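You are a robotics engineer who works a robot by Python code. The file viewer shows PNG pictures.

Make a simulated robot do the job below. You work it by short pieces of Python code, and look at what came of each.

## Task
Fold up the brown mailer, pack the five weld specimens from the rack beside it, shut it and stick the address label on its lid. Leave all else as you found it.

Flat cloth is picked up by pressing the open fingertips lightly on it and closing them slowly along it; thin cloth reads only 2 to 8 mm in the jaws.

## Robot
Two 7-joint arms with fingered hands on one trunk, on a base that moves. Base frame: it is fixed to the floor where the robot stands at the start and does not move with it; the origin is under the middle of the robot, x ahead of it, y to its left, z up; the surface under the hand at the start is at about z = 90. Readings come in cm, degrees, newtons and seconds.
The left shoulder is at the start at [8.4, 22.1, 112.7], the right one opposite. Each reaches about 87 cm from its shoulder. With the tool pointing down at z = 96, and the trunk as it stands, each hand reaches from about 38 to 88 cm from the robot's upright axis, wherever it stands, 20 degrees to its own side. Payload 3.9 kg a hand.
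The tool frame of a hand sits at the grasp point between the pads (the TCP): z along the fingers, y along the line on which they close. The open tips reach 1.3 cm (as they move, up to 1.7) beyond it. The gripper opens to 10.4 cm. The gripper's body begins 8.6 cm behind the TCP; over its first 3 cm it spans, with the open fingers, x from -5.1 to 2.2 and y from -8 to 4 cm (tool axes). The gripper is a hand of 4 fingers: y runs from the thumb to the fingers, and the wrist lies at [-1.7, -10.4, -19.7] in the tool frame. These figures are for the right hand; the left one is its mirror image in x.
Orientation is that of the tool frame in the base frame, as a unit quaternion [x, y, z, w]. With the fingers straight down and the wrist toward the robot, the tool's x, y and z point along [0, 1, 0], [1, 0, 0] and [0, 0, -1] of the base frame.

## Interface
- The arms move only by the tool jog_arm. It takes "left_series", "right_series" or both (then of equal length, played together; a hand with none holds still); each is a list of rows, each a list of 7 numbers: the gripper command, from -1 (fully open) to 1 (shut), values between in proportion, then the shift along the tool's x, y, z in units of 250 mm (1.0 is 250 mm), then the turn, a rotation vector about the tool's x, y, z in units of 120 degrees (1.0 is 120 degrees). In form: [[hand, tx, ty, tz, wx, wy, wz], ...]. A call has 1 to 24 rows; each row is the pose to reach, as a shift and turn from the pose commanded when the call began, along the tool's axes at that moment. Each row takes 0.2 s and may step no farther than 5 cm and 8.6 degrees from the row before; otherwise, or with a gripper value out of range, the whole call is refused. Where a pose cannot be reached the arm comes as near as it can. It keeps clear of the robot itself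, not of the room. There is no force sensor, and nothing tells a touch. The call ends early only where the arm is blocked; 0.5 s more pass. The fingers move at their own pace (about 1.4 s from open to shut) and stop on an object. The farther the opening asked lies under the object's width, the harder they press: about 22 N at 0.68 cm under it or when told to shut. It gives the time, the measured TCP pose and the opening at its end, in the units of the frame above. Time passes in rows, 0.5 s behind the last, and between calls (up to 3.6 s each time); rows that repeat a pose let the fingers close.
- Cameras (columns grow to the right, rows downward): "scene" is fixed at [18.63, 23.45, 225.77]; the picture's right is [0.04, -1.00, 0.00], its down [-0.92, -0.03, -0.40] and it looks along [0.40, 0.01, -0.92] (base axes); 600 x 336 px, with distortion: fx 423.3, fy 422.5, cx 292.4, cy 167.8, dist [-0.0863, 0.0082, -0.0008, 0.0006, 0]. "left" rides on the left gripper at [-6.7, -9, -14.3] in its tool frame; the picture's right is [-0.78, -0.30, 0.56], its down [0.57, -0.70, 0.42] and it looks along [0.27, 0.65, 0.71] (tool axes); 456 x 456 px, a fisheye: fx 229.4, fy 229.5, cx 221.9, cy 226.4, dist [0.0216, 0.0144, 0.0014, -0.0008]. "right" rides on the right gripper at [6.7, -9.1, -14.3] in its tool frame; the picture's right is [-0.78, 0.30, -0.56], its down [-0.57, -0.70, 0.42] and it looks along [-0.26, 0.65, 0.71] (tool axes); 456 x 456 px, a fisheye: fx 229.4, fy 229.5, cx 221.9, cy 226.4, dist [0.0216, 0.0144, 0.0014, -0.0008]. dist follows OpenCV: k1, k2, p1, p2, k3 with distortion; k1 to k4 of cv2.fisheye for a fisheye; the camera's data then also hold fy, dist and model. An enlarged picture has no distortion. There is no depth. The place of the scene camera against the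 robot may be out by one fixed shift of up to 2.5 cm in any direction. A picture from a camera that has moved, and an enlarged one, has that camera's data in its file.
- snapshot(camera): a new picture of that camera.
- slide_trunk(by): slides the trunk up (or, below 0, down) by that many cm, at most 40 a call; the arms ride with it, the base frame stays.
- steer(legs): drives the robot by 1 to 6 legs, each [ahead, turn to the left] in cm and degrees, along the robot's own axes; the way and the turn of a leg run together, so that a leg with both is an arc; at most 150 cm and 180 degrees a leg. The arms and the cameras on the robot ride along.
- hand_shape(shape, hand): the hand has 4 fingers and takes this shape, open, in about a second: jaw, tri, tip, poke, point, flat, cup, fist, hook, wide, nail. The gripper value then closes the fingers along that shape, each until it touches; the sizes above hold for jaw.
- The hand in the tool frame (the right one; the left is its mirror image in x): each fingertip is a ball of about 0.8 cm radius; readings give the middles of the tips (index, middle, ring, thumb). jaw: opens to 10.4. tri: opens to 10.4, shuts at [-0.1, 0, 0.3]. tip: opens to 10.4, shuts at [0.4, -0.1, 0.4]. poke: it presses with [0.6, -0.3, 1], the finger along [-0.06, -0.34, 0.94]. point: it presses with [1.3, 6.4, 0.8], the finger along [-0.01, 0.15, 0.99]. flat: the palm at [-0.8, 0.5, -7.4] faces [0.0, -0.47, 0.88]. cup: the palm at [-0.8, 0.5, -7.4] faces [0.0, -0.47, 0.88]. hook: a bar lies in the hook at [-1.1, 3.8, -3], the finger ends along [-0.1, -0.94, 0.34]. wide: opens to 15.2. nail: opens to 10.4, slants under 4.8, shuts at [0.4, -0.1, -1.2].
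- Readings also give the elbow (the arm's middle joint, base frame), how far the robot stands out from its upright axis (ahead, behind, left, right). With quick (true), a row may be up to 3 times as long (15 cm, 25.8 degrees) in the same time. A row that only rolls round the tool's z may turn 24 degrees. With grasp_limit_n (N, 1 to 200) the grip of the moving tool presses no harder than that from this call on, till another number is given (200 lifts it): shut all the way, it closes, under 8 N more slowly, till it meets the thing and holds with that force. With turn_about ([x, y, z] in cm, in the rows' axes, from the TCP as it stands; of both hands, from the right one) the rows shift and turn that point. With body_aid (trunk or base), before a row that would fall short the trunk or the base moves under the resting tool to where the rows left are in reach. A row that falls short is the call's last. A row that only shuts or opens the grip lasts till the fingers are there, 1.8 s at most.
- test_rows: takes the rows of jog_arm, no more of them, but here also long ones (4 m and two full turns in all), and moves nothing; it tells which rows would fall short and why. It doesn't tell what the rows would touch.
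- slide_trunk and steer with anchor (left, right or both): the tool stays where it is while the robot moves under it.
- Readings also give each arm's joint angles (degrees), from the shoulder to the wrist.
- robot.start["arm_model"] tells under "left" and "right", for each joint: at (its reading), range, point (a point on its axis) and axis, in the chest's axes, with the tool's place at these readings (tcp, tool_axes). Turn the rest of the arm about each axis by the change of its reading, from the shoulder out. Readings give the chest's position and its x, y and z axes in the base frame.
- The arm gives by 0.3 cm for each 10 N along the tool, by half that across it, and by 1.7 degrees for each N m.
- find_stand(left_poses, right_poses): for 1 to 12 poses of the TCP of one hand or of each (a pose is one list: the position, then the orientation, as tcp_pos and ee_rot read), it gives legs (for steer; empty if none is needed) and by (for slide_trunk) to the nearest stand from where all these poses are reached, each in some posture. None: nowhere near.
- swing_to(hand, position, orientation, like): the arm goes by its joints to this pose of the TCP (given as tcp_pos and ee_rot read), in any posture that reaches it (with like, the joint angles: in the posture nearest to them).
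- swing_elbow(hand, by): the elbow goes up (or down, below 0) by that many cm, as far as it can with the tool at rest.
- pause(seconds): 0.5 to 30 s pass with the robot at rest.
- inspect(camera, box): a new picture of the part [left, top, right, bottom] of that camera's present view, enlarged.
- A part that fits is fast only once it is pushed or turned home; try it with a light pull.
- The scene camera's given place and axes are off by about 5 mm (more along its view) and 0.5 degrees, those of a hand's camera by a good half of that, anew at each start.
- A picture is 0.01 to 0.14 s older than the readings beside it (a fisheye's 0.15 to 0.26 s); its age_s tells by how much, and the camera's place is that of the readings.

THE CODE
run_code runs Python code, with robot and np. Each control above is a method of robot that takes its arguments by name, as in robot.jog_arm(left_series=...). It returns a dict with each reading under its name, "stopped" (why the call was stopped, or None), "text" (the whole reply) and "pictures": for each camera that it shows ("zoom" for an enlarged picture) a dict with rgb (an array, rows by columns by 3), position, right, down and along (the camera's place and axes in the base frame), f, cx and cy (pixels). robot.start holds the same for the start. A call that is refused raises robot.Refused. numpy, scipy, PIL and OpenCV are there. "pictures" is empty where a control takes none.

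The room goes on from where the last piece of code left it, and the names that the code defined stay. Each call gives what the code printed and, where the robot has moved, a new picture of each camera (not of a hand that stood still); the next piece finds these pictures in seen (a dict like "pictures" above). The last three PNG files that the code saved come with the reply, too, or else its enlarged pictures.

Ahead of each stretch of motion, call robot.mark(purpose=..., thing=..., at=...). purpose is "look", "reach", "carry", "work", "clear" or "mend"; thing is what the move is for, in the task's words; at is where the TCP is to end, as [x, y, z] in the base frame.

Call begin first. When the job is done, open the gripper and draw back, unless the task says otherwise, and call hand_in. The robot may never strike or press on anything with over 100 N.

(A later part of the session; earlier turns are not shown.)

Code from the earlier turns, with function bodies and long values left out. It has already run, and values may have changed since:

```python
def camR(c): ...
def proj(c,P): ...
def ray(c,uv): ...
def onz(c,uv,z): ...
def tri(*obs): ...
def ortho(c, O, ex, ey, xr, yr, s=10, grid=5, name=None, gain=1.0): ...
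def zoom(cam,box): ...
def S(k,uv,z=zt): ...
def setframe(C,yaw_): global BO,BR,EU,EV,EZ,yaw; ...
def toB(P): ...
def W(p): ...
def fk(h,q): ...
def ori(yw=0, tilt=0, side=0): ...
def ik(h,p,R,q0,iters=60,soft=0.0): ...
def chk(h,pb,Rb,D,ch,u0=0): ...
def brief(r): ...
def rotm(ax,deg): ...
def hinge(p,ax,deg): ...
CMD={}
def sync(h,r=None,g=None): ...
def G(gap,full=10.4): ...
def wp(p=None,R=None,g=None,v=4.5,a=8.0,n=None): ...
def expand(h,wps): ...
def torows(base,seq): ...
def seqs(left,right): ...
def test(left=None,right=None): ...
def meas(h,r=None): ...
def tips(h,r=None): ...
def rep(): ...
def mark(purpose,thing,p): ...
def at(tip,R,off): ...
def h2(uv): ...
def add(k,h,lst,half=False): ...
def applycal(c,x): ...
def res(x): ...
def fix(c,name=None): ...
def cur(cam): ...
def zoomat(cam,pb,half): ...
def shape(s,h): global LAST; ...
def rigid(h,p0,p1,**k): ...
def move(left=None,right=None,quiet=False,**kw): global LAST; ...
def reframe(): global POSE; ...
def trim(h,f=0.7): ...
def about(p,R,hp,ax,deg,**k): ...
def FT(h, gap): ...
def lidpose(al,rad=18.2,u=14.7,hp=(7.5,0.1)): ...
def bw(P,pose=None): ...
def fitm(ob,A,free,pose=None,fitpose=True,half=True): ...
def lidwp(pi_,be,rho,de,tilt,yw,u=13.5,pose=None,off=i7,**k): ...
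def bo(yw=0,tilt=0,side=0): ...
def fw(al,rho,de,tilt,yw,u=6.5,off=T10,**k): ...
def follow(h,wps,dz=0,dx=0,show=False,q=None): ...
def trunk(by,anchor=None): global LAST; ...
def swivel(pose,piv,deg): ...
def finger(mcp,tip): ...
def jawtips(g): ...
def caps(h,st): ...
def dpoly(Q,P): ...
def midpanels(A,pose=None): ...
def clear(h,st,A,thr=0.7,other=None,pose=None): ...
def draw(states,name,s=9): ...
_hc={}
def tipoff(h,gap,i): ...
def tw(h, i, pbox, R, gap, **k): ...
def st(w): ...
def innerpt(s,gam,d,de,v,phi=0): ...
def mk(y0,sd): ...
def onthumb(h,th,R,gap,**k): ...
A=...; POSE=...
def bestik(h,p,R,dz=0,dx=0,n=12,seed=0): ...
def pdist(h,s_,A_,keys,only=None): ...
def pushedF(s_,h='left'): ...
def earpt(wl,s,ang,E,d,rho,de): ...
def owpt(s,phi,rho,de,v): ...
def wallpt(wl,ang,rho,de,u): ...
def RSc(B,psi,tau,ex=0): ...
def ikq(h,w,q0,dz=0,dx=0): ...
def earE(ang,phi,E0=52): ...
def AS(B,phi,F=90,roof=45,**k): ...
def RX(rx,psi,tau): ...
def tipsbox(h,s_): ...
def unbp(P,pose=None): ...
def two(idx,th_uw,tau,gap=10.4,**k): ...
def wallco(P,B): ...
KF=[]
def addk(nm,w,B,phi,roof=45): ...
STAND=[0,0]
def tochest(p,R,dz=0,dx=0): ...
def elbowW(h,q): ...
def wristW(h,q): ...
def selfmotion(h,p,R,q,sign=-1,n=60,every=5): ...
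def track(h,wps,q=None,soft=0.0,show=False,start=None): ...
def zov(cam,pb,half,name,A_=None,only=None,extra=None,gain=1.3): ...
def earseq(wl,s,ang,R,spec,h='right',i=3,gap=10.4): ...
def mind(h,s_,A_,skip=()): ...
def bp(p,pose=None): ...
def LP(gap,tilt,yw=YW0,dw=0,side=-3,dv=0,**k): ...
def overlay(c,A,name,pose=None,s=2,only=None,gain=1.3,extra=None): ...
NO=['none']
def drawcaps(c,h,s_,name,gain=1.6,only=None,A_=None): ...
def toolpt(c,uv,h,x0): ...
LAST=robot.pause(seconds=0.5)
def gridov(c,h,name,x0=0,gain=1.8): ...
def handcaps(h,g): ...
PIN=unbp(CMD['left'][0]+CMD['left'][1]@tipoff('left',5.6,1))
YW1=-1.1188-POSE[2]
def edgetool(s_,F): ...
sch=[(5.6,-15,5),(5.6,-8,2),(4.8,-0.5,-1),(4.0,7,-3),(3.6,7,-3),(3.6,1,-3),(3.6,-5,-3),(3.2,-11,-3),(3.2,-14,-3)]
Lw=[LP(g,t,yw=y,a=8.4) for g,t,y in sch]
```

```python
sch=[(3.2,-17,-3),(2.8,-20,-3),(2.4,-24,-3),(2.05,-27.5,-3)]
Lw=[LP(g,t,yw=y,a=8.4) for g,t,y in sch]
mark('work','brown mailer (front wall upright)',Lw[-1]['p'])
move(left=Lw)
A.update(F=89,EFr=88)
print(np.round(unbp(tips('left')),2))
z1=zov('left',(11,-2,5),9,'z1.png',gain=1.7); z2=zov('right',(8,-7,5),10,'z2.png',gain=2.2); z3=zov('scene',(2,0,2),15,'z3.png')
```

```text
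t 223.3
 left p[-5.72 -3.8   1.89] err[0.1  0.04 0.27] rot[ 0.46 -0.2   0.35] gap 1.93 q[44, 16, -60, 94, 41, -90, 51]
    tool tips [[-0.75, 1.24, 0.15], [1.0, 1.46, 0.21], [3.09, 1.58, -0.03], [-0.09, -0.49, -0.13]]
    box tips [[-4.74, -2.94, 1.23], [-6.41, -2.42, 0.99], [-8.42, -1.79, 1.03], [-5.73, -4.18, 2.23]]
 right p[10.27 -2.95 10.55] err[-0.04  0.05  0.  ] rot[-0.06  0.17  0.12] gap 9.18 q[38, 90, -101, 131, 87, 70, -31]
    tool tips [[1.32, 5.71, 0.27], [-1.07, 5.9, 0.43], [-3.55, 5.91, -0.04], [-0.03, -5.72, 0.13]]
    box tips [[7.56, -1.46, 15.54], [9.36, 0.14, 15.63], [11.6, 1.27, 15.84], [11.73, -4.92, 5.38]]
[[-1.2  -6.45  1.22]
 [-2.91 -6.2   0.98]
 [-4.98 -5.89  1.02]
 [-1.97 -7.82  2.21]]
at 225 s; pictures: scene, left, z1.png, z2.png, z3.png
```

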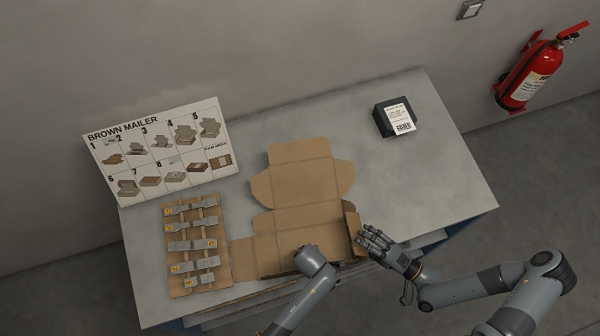

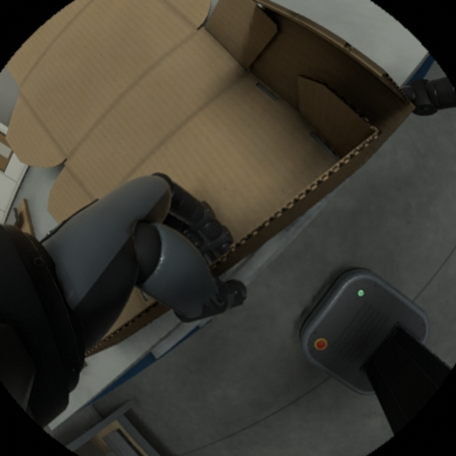

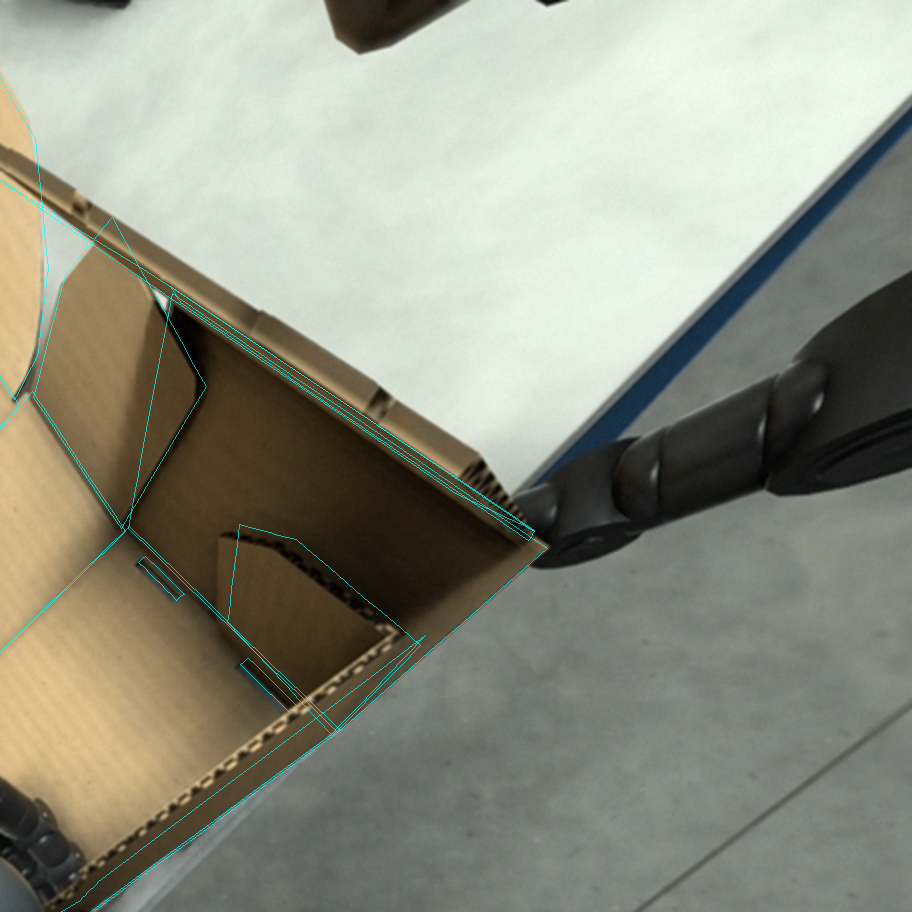

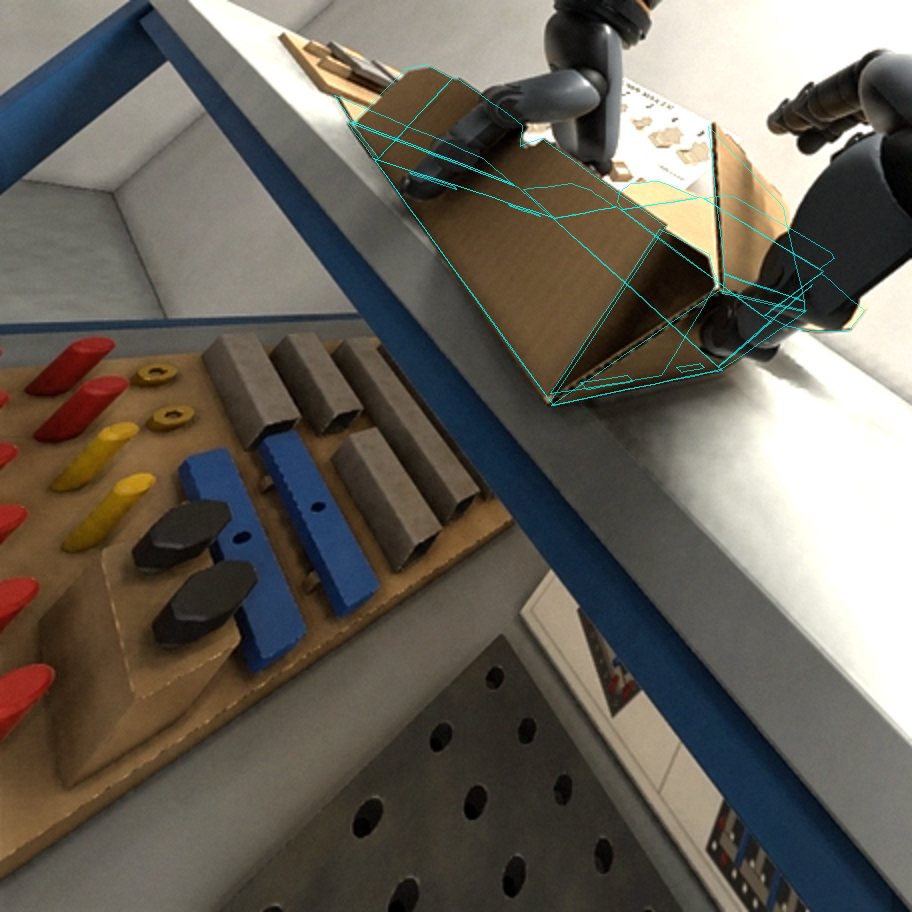

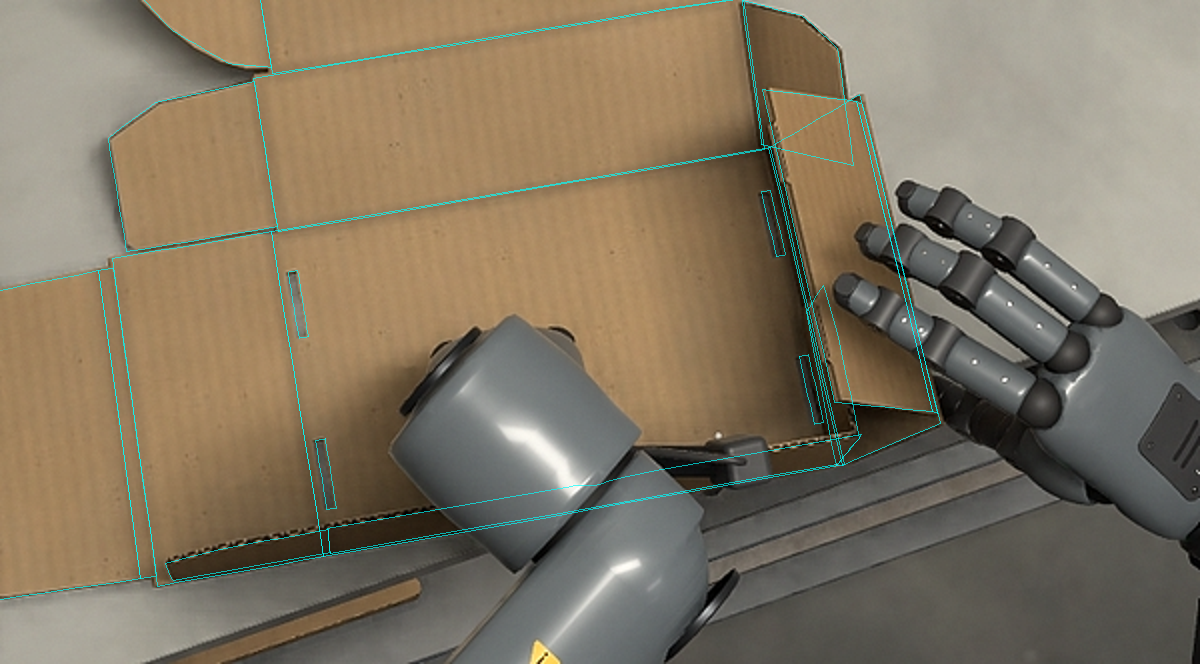

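```python
z4=zov('left',(14,7,7),3.2,'z4.png',only=NO,gain=2.2); z5=zov('scene',(14,7,6),5,'z5.png',only=NO,gain=1.6); z6=zov('right',(14.8,-7,7),2.6,'z6.png',only=NO,gain=3.0)
```

```text
at 228 s; pictures: z4.png, z5.png, z6.png
```

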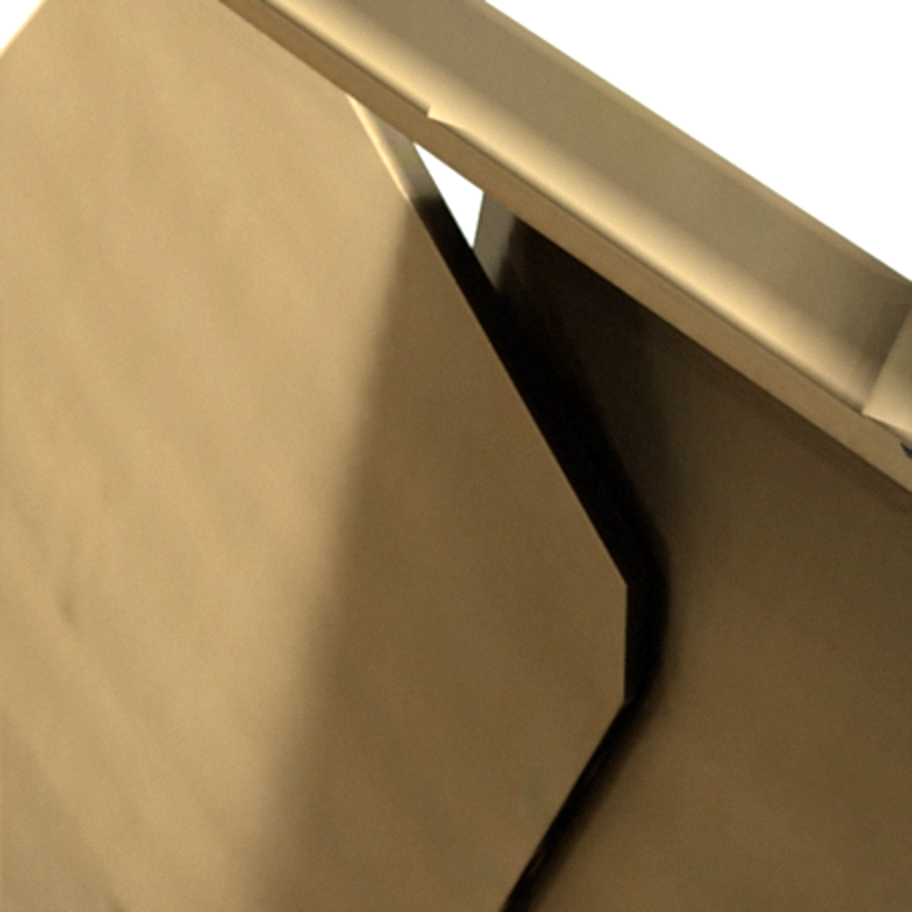

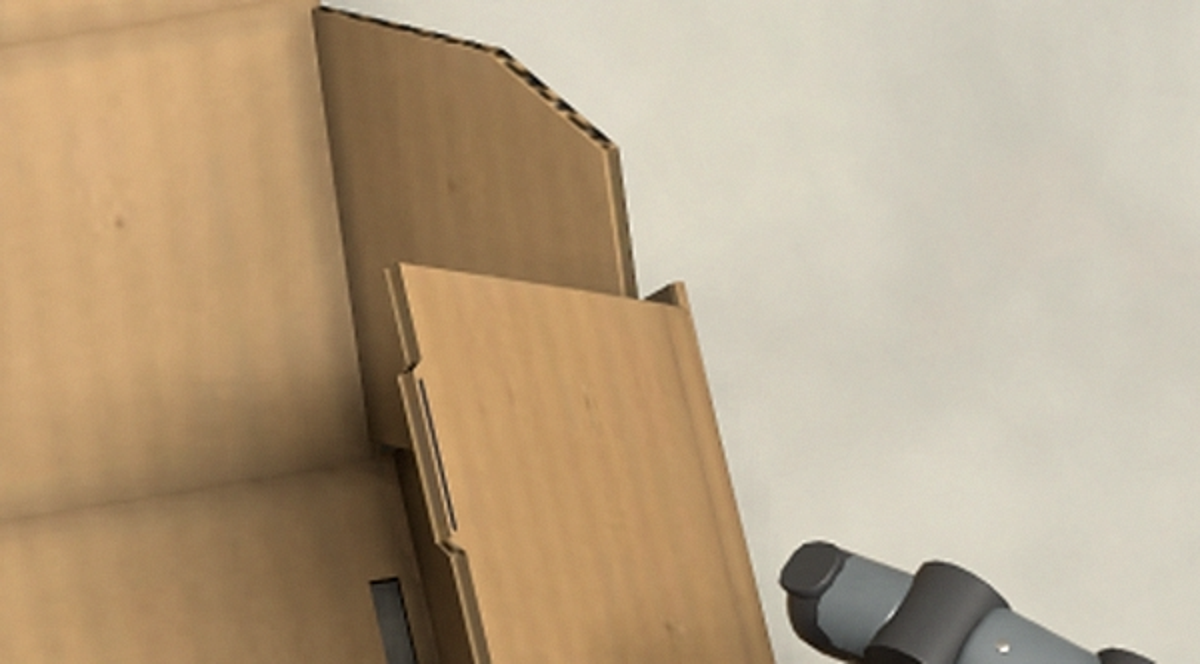

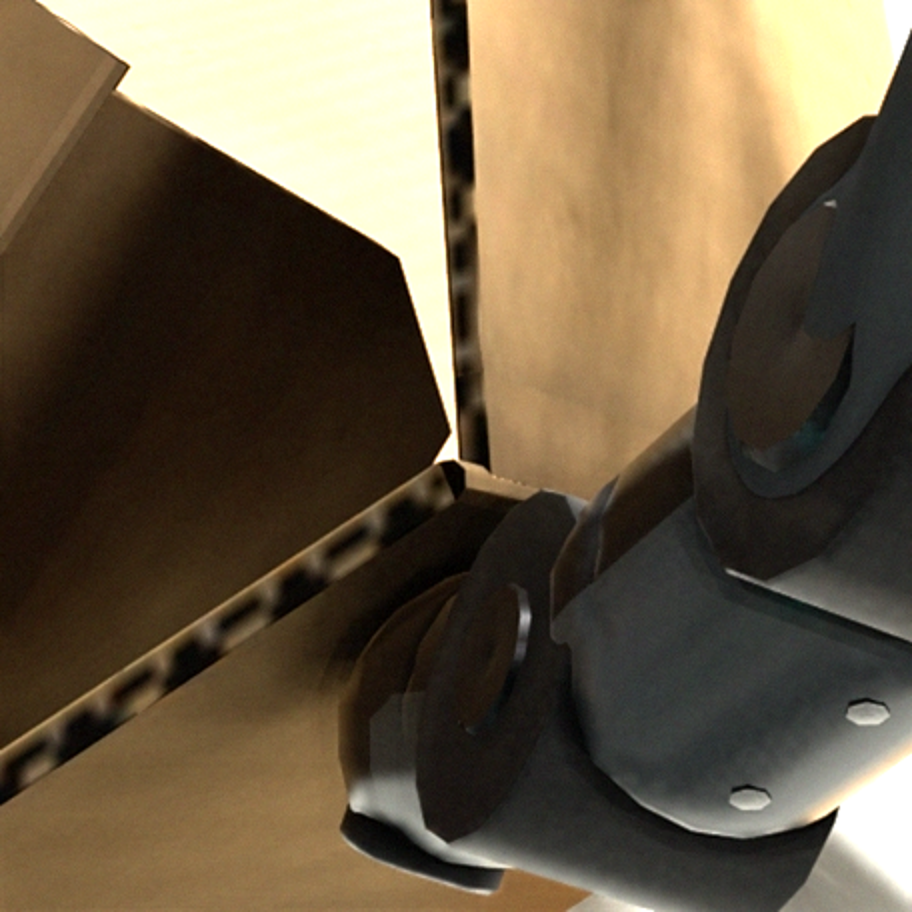

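```python
A.update(F=90,EFr=89,Rr=58,Ir=13)
Rcur=CMD['right'][1]
Rw=[tw('right',3,owpt(1,f,6.2,.82,-5.8),Rcur,10.4,n=1) for f in (67,71,75,79)]
print(Rw[0]['p']-CMD['right'][0])
Lw=[wp(CMD['left'][0]+[0,0,-0.25],n=1)]
wend=tw('right',3,owpt(1,90,6.2,.82,-5.8),Rcur,10.4)
print(clear('right',st(wend),dict(A,Or=90,EBr=90),1.5,other=CMD['left']))
r=test(left=Lw,right=Rw+[wend]); assert 'every row' in r['text']
mark('work','brown mailer (right outer wall upright)',wend['p'])
move(left=Lw,right=Rw)
A.update(Or=79,EBr=earE(29,79))
z1=zov('left',(11,0,5),9,'z1.png',gain=1.7); z2=zov('right',(10,-5,5),9,'z2.png',gain=2.2); z3=zov('scene',(2,2,2),15,'z3.png')
```

```text
[-0.38  0.25  0.39]
thT/Or:-0.1 thT/EFr:0.2 thT/Rr:0.5 thI/Or:0.9 thI/Rr:0.9 thM/Or:1.0 thT/F:1.0 thM/Rr:1.0 thT/Ir:1.2
5 rows: every row is in reach
left fingertips at the last pose, as now bent (base frame): [[42.0, 14.9, 90.5], [41.7, 16.8, 90.4], [41.3, 18.8, 90.7], [39.0, 15.3, 92.0]]
right fingertips at the last pose, as now bent (base frame): [[47.6, 6.7, 106.8], [49.7, 5.6, 106.9], [51.5, 4.0, 107.1], [45.7, 1.7, 96.7]]
t 231.6
 left p[-5.72 -3.8   1.9 ] err[0.1  0.04 0.53] rot[ 0.93 -0.08  0.39] gap 1.96 q[44, 16, -60, 95, 40, -89, 51]
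    tool tips [[-0.82, 1.53, 0.26], [1.14, 1.37, 0.26], [3.11, 1.24, 0.0], [0.07, -1.75, 0.3]]
    box tips [[-4.62, -2.75, 1.03], [-6.57, -2.49, 1.0], [-8.51, -2.09, 1.19], [-6.16, -5.44, 2.41]]
 right p[ 8.76 -2.59 11.57] err[ 0.02 -0.04  0.09] rot[-0.11  0.01  0.22] gap 9.13 q[41, 90, -101, 133, 90, 69, -34]
    tool tips [[1.32, 5.71, 0.27], [-1.07, 5.9, 0.43], [-3.55, 5.91, -0.04], [-0.03, -5.72, 0.13]]
    box tips [[6.04, -1.1, 16.55], [7.83, 0.49, 16.64], [10.08, 1.63, 16.86], [10.24, -4.57, 6.41]]
at 233 s; pictures: scene, right, z1.png, z2.png, z3.png
```

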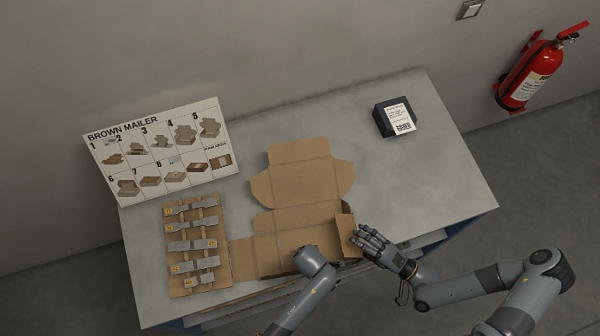

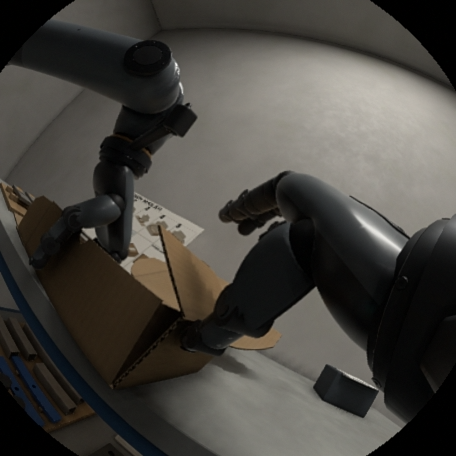

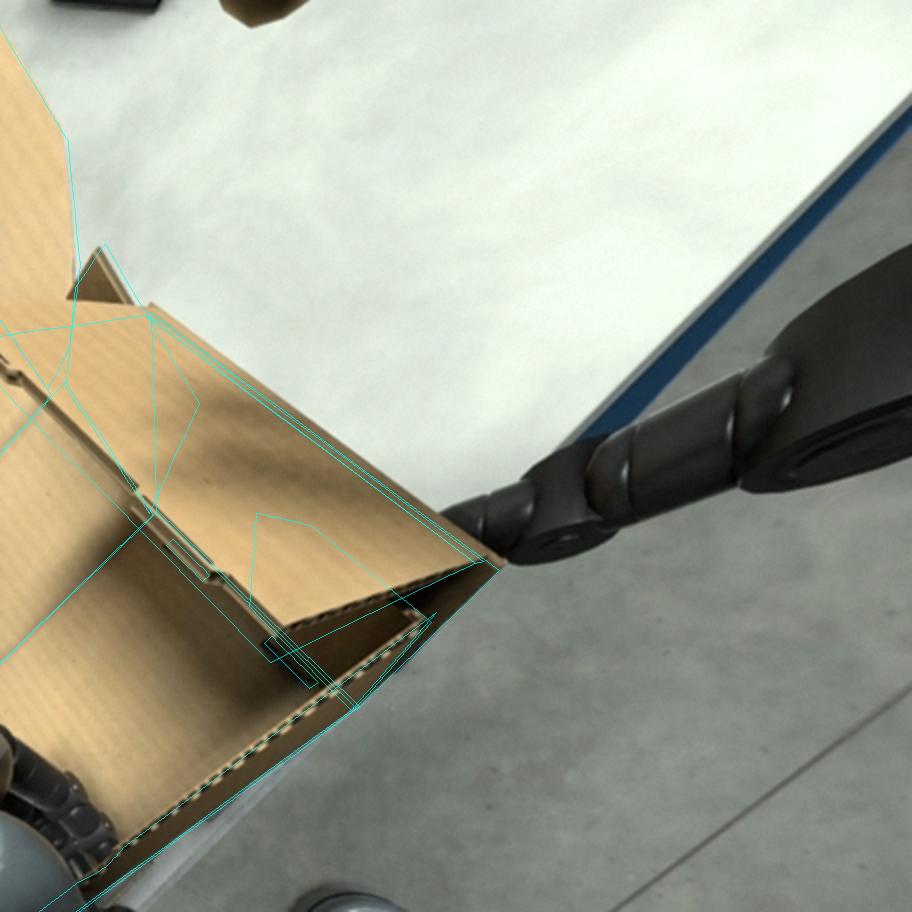

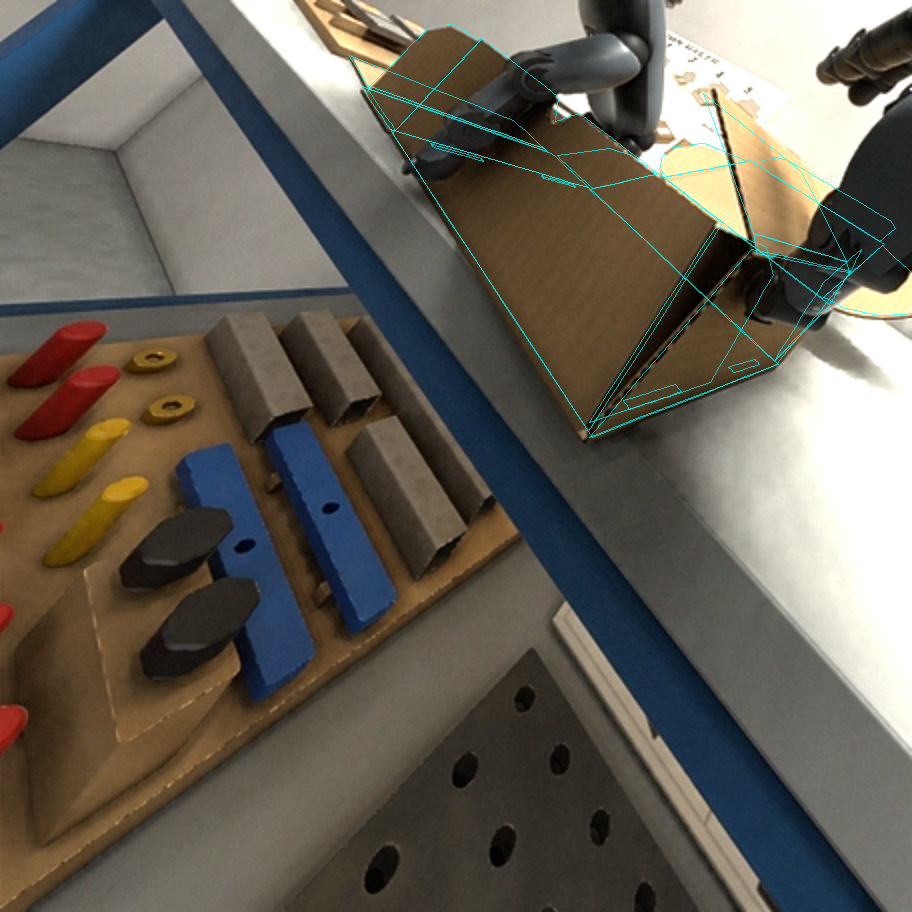

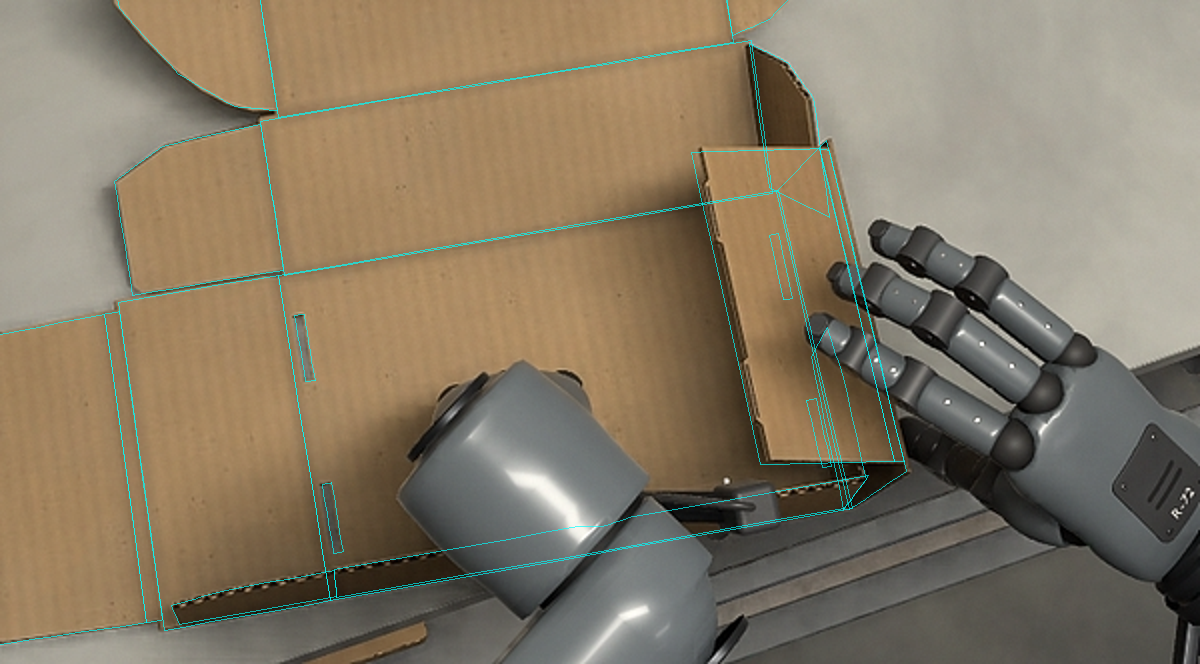

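```python
Rw=[tw('right',3,owpt(1,f,6.2,.85,-5.7),Rcur,10.4,n=1) for f in (83,87,90)]
move(right=Rw)
A.update(Or=90,EBr=89,Rr=56,Ir=13)
z1=zov('left',(9,0,6),9,'z1.png',gain=1.5); z2=zov('right',(10,-5,6),7,'z2.png',gain=2.2); z3=zov('scene',(2,2,2),15,'z3.png')
```

```text
t 236.3
 left p[-5.72 -3.8   1.9 ] err[0.1  0.04 0.53] rot[ 0.93 -0.08  0.39] gap 1.96 q[44, 16, -60, 94, 40, -89, 51]
    tool tips [[-0.82, 1.53, 0.26], [1.14, 1.37, 0.26], [3.11, 1.24, 0.0], [0.07, -1.75, 0.3]]
    box tips [[-4.62, -2.75, 1.03], [-6.57, -2.49, 1.0], [-8.51, -2.09, 1.19], [-6.16, -5.44, 2.41]]
 right p[ 7.56 -2.29 11.71] err[-0.07 -0.02 -0.05] rot[-0.16  0.05  0.13] gap 9.19 q[42, 89, -100, 134, 92, 68, -36]
    tool tips [[1.32, 5.71, 0.27], [-1.07, 5.9, 0.43], [-3.55, 5.91, -0.04], [0.09, -5.7, 0.08]]
    box tips [[4.84, -0.79, 16.69], [6.64, 0.8, 16.78], [8.89, 1.93, 17.0], [8.96, -4.37, 6.59]]
at 238 s; pictures: scene, right, z1.png, z2.png, z3.png
```

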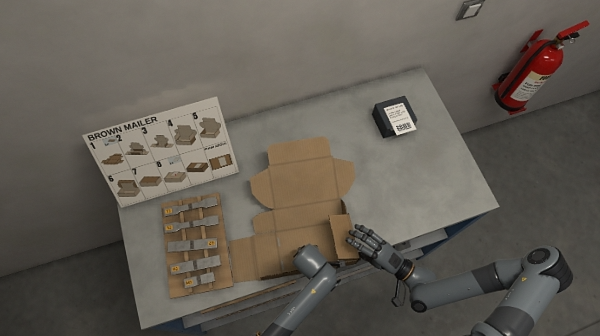

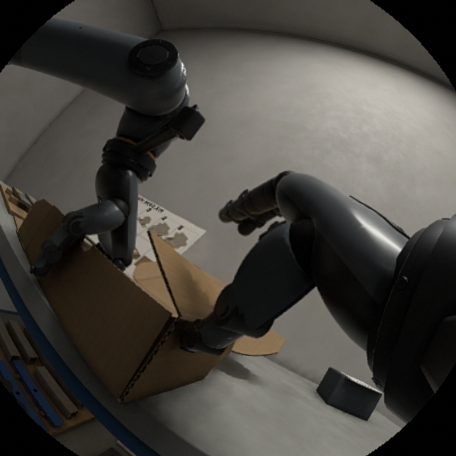

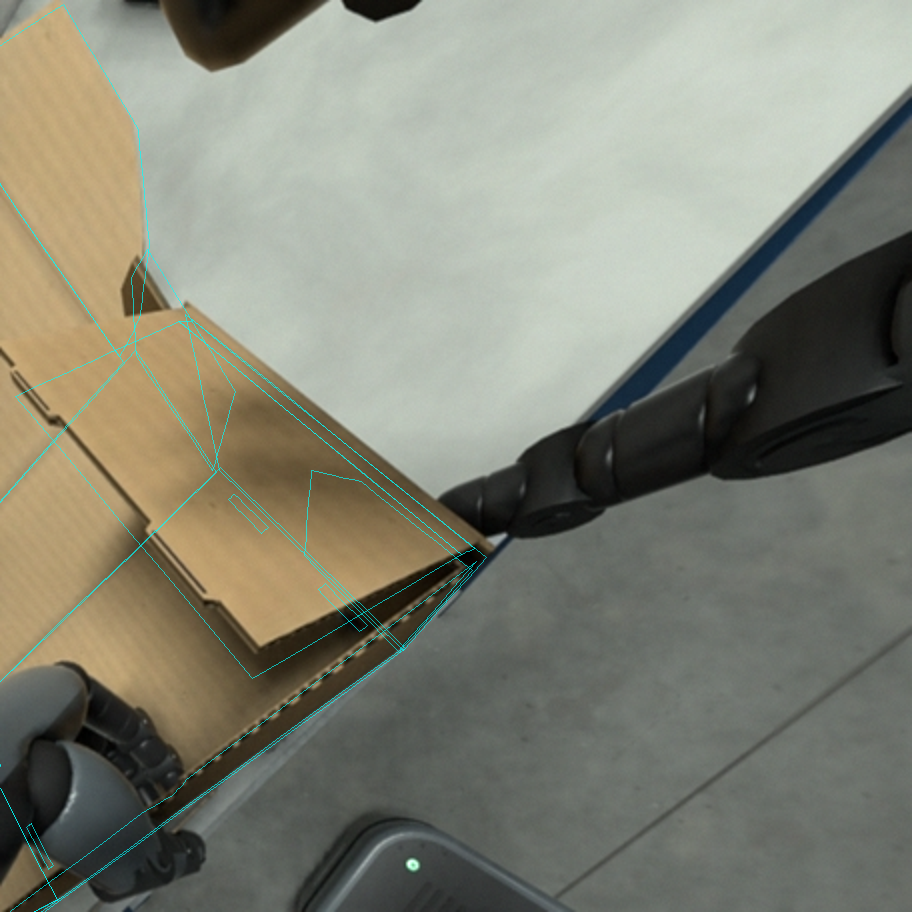

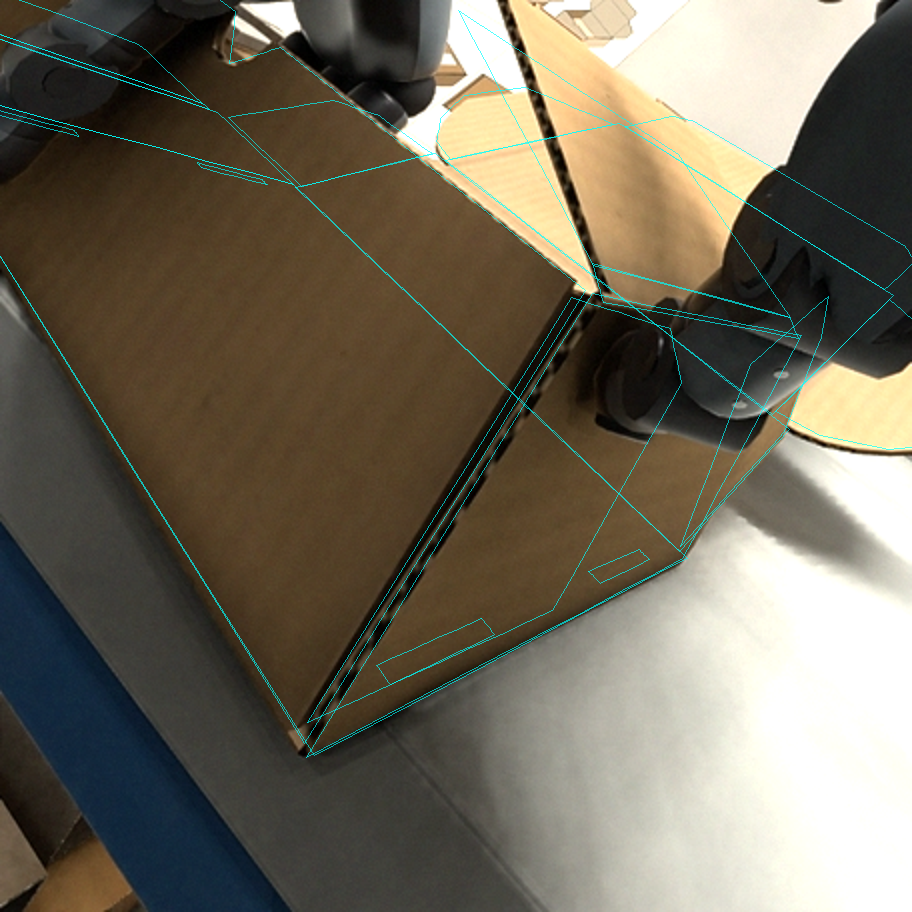

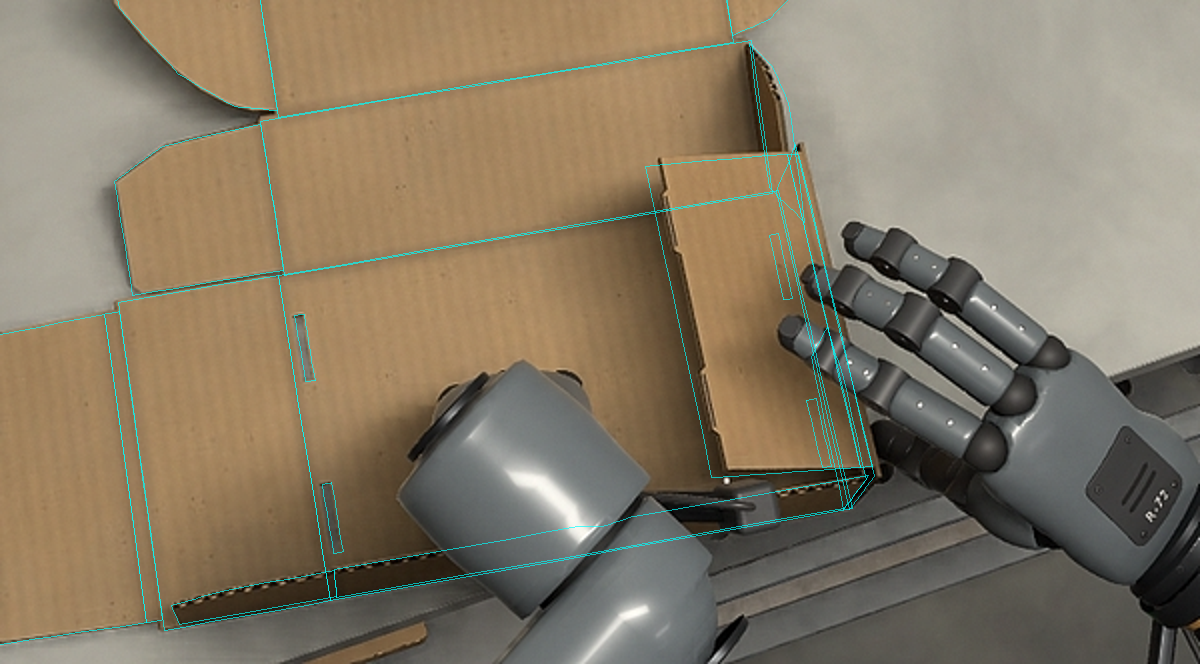

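```python
def AS(B,phi,F=90,R_=58,I_=10,L=0,**k): return dict(A,B=B,F=F,Or=phi,EBr=earE(B,phi),EFr=earE(F,phi),Rr=R_,Ir=I_,L=L,**k)
def addk(nm,w,B,phi,R_=58,I_=10,L=0):
    s_=st(w); T=tipsbox('right',s_); A_=AS(B,phi,R_=R_,I_=I_,L=L); KF.append((nm,w,A_))
    print(nm,'B',B,'phi',phi,'E',A_['EBr'],'fing(u,rho,de)',wallco(T[:3],B),'thumb',np.round(T[3],1),'\n    ',clear('right',s_,A_,0.9,other=CMD['left']))
KF=[]
addk('K0',tw('right',0,wallpt('B',31,12.5,1.6,20),RX(-38,27,12),10.4),31,48)
addk('K1',tw('right',0,wallpt('B',31,12.5,1.5,10.3),RX(-38,27,12),10.4),31,48)
w,x=two(wallpt('B',44,11.8,.9,10.2),(17.6,10),12); print(x); addk('K2',w,44,48)
w,x=two(wallpt('B',56,11,.9,10.2),(18.5,7.4),12); print(x); addk('K2b',w,56,48)
w,x=two(wallpt('B',65,10.2,.9,10.2),(17.8,4.4),12); print(x); addk('K3',w,65,48)
w,x=two(wallpt('B',76,9.6,.9,10),owpt(1,58,6.3,.9,0)[[0,2]],12); print(x); addk('K4',w,76,58)
w,x=two(wallpt('B',90,9.0,.9,9.6),owpt(1,72,6.6,.9,0)[[0,2]],12); print(x); addk('K5',w,90,72)
w,x=two(wallpt('B',90,9.0,.9,9.6),owpt(1,90,7.0,.9,0)[[0,2]],12); print(x); addk('K6',w,90,90)
w,x=two(wallpt('B',90,9.0,.9,9.6),(11.2,8.4),12); print(x); addk('K8',w,90,90,88)
rel=[tw('right',3,owpt(1,f,6.2,.9,-5.8),Rcur,10.4,n=1) for f in (75,60,45)]
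mid=[tw('right',3,(22,-4,6.5),bo(42,52,12),10.4),tw('right',3,(26.5,7,11.5),RX(-15,27,15),10.4)]
full=rel+mid+[k[1] for k in KF]
for s_ in expand('right',rel+mid+[KF[0][1]]): print(clear('right',s_,AS(30,45),0.9,other=CMD['left']),end=' | ')
print(); print(track('right',full)); r=test(right=rel+mid+[k[1] for k in KF[:2]])
```

```text
K0 B 31 phi 48 E 52.0 fing(u,rho,de) [[20.0, 12.5, 1.6], [20.4, 10.5, 2.6], [21.2, 8.5, 3.8]] thumb [25.9 10.1 10.7] 
     ringP/table:0.0 ringM/table:0.1 ringT/table:0.2
K1 B 31 phi 48 E 52.0 fing(u,rho,de) [[10.3, 12.5, 1.5], [10.7, 10.5, 2.5], [11.5, 8.5, 3.7]] thumb [16.2 10.1 10.8] 
     ringP/table:0.1 ringM/table:0.2 ringT/table:0.3 idxT/L:0.6 idxP/Dr:0.6 idxT/Dr:0.6 palm/Dr:0.7
[-21.21  35.81]
K2 B 44 phi 48 E 56.0 fing(u,rho,de) [[10.2, 11.8, 0.9], [10.6, 9.9, 2.1], [11.3, 8.1, 3.5]] thumb [17.6  7.5 10. ] 
     idxT/L:-0.0 idxT/Dr:0.1 idxM/Dr:0.5 idxM/L:0.8 idxP/Dr:0.9 palm/Dr:0.9
[ 1.44 41.57]
K2b B 56 phi 48 E 61.5 fing(u,rho,de) [[10.2, 11.0, 0.9], [10.5, 9.4, 2.4], [11.2, 7.9, 4.2]] thumb [18.5  5.8  7.4] 
     idxT/L:-0.0 idxT/Dr:0.1 idxM/Dr:0.5 idxM/L:0.8
[22.74 37.04]
K3 B 65 phi 48 E 67.5 fing(u,rho,de) [[10.2, 10.2, 0.9], [10.6, 8.9, 2.7], [11.3, 7.8, 4.8]] thumb [17.8  4.5  4.4] 
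     idxT/L:-0.0 idxT/Dr:0.1 idxP/Dr:0.2 idxM/Dr:0.2 palm/Dr:0.4 idxM/L:0.6 thT/Or:0.7 thT/Rr:0.7
[17.91 27.1 ]
K4 B 76 phi 58 E 79.5 fing(u,rho,de) [[10.0, 9.6, 0.9], [10.4, 7.8, 2.3], [11.2, 6.1, 3.8]] thumb [15.9  1.1  5. ] 
     thT/Or:-0.0 idxT/L:-0.0 idxP/Dr:0.0 idxT/Dr:0.1 idxM/Dr:0.2 thT/Rr:0.4 idxM/L:0.5 thI/Rr:0.9 thI/Or:0.9
[10.25 22.73]
K5 B 90 phi 72 E 89.0 fing(u,rho,de) [[9.6, 9.0, 0.9], [10.0, 6.8, 1.5], [10.9, 4.7, 2.2]] thumb [14.7 -2.1  6.1] 
     thT/Or:-0.0 idxT/L:-0.0 idxP/Dr:0.1 idxT/Dr:0.2 thT/Rr:0.3 idxM/Dr:0.3 idxM/L:0.4 midT/B:0.6 midT/L:0.7
[ 4.49 12.49]
K6 B 90 phi 90 E 89.5 fing(u,rho,de) [[9.6, 9.0, 0.9], [10.0, 6.8, 1.2], [10.9, 4.6, 1.5]] thumb [12.7 -3.   7.1] 
     idxP/Dr:-0.7 idxM/Dr:-0.1 thT/Or:-0.0 idxT/L:-0.0 thT/Rr:0.1 idxT/Dr:0.1 idxM/L:0.2 thT/EFr:0.2 midT/B:0.3
[-1.95  5.13]
K8 B 90 phi 90 E 89.5 fing(u,rho,de) [[9.6, 9.0, 0.9], [10.1, 6.8, 0.9], [11.0, 4.5, 0.9]] thumb [11.2 -3.5  8.4] 
     idxP/Dr:-1.0 idxM/Dr:-0.6 thT/Rr:-0.1 thT/Ir:-0.1 midT/B:-0.0 idxT/Dr:-0.0 ringT/B:-0.0 idxT/L:-0.0 ringT/EBr:0.1
thM/Ir:-0.3 thI/Ir:-0.1 thT/Ir:0.1 thI/Rr:0.5 thM/Rr:0.6 thT/Rr:0.7 | thI/Rr:-1.0 thI/Ir:-1.0 thM/Rr:-0.9 thM/Ir:-0.9 thT/Rr:-0.9 thT/Ir:-0.9 thI/Or:-0.4 thT/Or:-0.3 thM/Or:-0.3 | thT/Or:-0.0 thI/Or:0.0 thI/Rr:0.0 thT/Rr:0.1 thM/Or:0.1 thM/Rr:0.1 thI/Ir:0.6 thM/Ir:0.7 thT/Ir:0.7 | thT/Rr:0.7 thT/Or:0.7 |  |  |  |  |  |  |  |  |  |  |  |  |  |  |  |  | ringP/table:0.0 ringM/table:0.1 ringT/table:0.2 | 
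([12, 14, 17, 15, 14, 14, 17, 20, 25, 31, 37, 43, 41, 38, 36, 33, 30, 24, -3.8, -5.5, -7.8, -5.4, -4.7, 0, -1.5, -2.3, -2.5, -2.4, -0.9, 3, -6.0, -41.7, -99.6, -143.8, -146.2, -150.5, -157.2, -87.0, 47, 45, 43], array([ -8.28,  57.64, -28.32,  98.96,  -1.18,  21.47, 128.62]))
24 rows: right hand would fall short: row 19, 20, 21, 22, 23 (row 19: the arm is stretched; short by 0.4 cm and 2.0 degrees; another posture of the arm reaches the last pose; with body_aid the robot looks for a place from which the rows are in reach)
right fingertips at the last pose, as now bent (base frame): [[69.4, 8.9, 95.4], [68.4, 8.4, 93.4], [67.5, 7.4, 91.4], [62.3, 1.6, 100.7]]
at 240 s; pictures: scene
```

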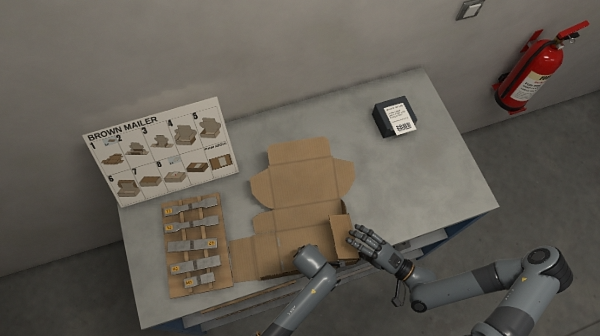

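```python
def track2(h,wps,dx=0,tn=0,dz=0,soft=0.04,show=False,dy=0):
    q=np.array(LAST[h+'_joint angles'],float); out=[]
    for t in np.linspace(0.2,1,5):
        STAND[:]=[tn*t,dy*t]; pc,Rc=tochest(CMD[h][0],CMD[h][1],dz*t,dx*t); q,err,m=ik(h,pc,Rc,q,14,soft)
    out.append(round(float(m)))
    for p,R,g in expand(h,wps):
        pc,Rc=tochest(p,R,dz,dx); q,err,m=ik(h,pc,Rc,q,14,soft); out.append(round(float(m)) if err<0.3 else -round(float(err),1))
        if show: print(np.round(q).astype(int),round(err,2))
    STAND[:]=[0,0]
    return out
for dx,tn,dz in [(6,0,0),(9,0,0),(6,6,0),(6,0,-6)]:
    print(dx,tn,dz,track2('right',full,dx,tn,dz),track2('left',[wp()],dx,tn,dz))
track2('right',full,8,0,0,show=True);
```

```text
6 0 0 [5, 6, 9, 12, 10, 9, 8, 10, 14, 18, 23, 29, 36, 43, 52, 51, 46, 36, 30, 23, 17, 10, 11, 12, 13, 18, 24, 29, 37, 37, 37, 42, 46, 49, 54, 56, 50, 44, 38, 33, 28, 23] [24, 24]
9 0 0 [3, 4, 7, 10, 8, 7, 6, 8, 11, 15, 19, 25, 32, 39, 47, 54, 48, 39, 32, 26, 20, 14, 14, 15, 15, 21, 26, 32, 39, 40, 40, 44, 48, 51, 55, 50, 45, 39, 34, 28, 24, 20] [22, 23]
6 6 0 [4, 5, 8, 11, 9, 8, 8, 10, 13, 17, 21, 27, 34, 41, 47, 52, 46, 39, 32, 26, 19, 13, 14, 14, 15, 21, 26, 32, 37, 37, 38, 42, 45, 48, 52, 52, 47, 41, 36, 30, 26, 21] [25, 25]
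6 0 -6 [0, -4.9, -2.2, 1, -0.4, -1.0, -0.7, 2, 6, 10, 16, 22, 29, 37, 45, 49, 39, 29, 23, 18, 12, 6, 7, 7, 7, 13, 19, 25, 32, 39, 41, 45, 49, 52, 54, 46, 40, 35, 29, 23, 18, 14] [17, 18]
[  30   95 -104  139   79   75  -37] 0.0
[  28   95 -104  137   77   76  -34] 0.0
[  27   94 -104  134   76   78  -33] 0.0
[  28  100 -103  136   78   74  -26] 0.0
[  29  105 -102  137   80   70  -18] 0.0
[  30  109 -101  137   82   65  -11] 0.0
[ 31 111 -99 135  81  59   1] 0.0
[ 32 111 -97 132  78  54  13] 0.0
[ 32 111 -95 128  73  50  27] 0.0
[ 33 109 -94 124  67  48  41] 0.0
[ 33 107 -93 118  59  46  57] 0.0
[ 34 104 -92 111  51  47  72] 0.0
[ 35 101 -92 104  43  50  88] 0.0
[ 36  97 -93  95  36  54 102] 0.0
[ 38  92 -94  87  31  60 114] 0.0
[ 40  87 -96  77  27  66 125] 0.0
[ 42  81 -98  67  26  74 134] 0.0
[  43   77 -100   62   26   76  141] 0.0
[  43   74 -101   58   26   78  147] 0.0
[  43   70 -103   52   27   81  153] 0.0
[  44   66 -105   46   29   84  159] 0.0
[  46   68 -105   54   28   79  159] 0.0
[  47   68 -105   59   28   73  158] 0.0
[  49   68 -104   64   28   68  158] 0.0
[  48   68 -104   63   28   71  152] 0.0
[  48   67 -103   62   27   73  146] 0.0
[  47   67 -102   61   26   75  141] 0.0
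[  47   67 -101   62   25   76  134] 0.0
[ 46  68 -99  62  23  76 127] 0.0
[ 45  69 -98  63  22  76 119] 0.0
[ 43  71 -95  68  22  72 111] 0.0
[ 41  73 -92  72  23  68 103] 0.0
[ 38  75 -89  76  25  65  94] 0.0
[ 34  78 -87  85  30  60  91] 0.0
[ 29  81 -84  92  35  56  87] 0.0
[ 27  83 -84  98  38  53  87] 0.0
[ 25  86 -83 103  42  51  86] 0.0
[ 23  87 -81 109  49  47  82] 0.0
[ 20  89 -78 114  58  44  77] 0.0
[ 18  90 -76 119  66  41  73] 0.0
[ 17  92 -74 123  75  38  68] 0.0
at 240 s; pictures: none, as the robot has not moved
```

```python
mid=[tw('right',3,(21.5,-4.5,5.5),bo(42,54,10),10.4),tw('right',3,(26,5,11.5),RX(-8,24,20),10.4)]
r=test(right=rel+mid); assert 'every row' in r['text']
mark('reach','brown mailer (back wall)',mid[-1]['p'])
move(right=rel+mid)
LAST=robot.steer(legs=[[7,0]],anchor='both'); print(LAST['stopped'],LAST['robot x, y, heading']); rep()
A.update(Or=48,EBr=55,Rr=58,Ir=10,B=31)
z1=zov('left',(11,2,5),10,'z1.png',gain=1.5); z2=zov('right',(12,7,5),12,'z2.png',gain=1.5); z3=zov('scene',(2,5,2),17,'z3.png')
```

```text
15 rows: every row is in reach
right fingertips at the last pose, as now bent (base frame): [[68.3, -1.9, 101.2], [68.6, -2.4, 98.9], [69.0, -3.4, 96.8], [59.4, -9.1, 101.7]]
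t 245.5
 left p[-5.72 -3.8   1.9 ] err[0.1  0.04 0.53] rot[ 0.93 -0.08  0.39] gap 1.97 q[44, 16, -60, 94, 40, -89, 51]
    tool tips [[-0.82, 1.53, 0.26], [1.14, 1.37, 0.26], [3.11, 1.24, 0.0], [0.07, -1.75, 0.3]]
    box tips [[-4.62, -2.75, 1.03], [-6.57, -2.49, 1.0], [-8.51, -2.09, 1.19], [-6.16, -5.44, 2.41]]
 right p[22.49 10.09 10.9 ] err[-0.19  0.16  0.04] rot[-0.09 -0.05  0.41] gap 9.9 q[57, 76, -114, 64, 35, 68, 127]
    tool tips [[1.32, 5.71, 0.27], [-1.07, 5.9, 0.43], [-3.55, 5.91, -0.04], [0.14, -5.99, 0.09]]
    box tips [[20.31, 15.52, 11.34], [20.86, 15.56, 9.0], [22.06, 15.6, 6.78], [23.96, 4.35, 11.78]]
None [2.68, 1.85, 30.9]
t 247.7
 left p[-5.68 -3.76  1.88] err[0.13 0.08 0.51] rot[ 1.13 -0.22  0.42] gap 1.97 q[37, 19, -64, 108, 35, -94, 58]
    tool tips [[-0.74, 1.49, 0.29], [1.19, 1.44, 0.15], [3.11, 1.24, 0.0], [0.05, -1.91, 0.35]]
    box tips [[-4.67, -2.73, 1.0], [-6.56, -2.33, 1.05], [-8.47, -2.05, 1.17], [-6.14, -5.57, 2.41]]
 right p[22.48 10.12 10.94] err[-0.2   0.19  0.08] rot[-0.02  0.01  0.34] gap 9.9 q[54, 88, -113, 81, 33, 65, 120]
    tool tips [[1.32, 5.71, 0.27], [-1.07, 5.9, 0.43], [-3.55, 5.91, -0.04], [0.14, -5.99, 0.09]]
    box tips [[20.31, 15.55, 11.39], [20.85, 15.59, 9.05], [22.05, 15.63, 6.83], [23.95, 4.37, 11.81]]
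at 248 s; pictures: scene, right, z1.png, z2.png, z3.png
```

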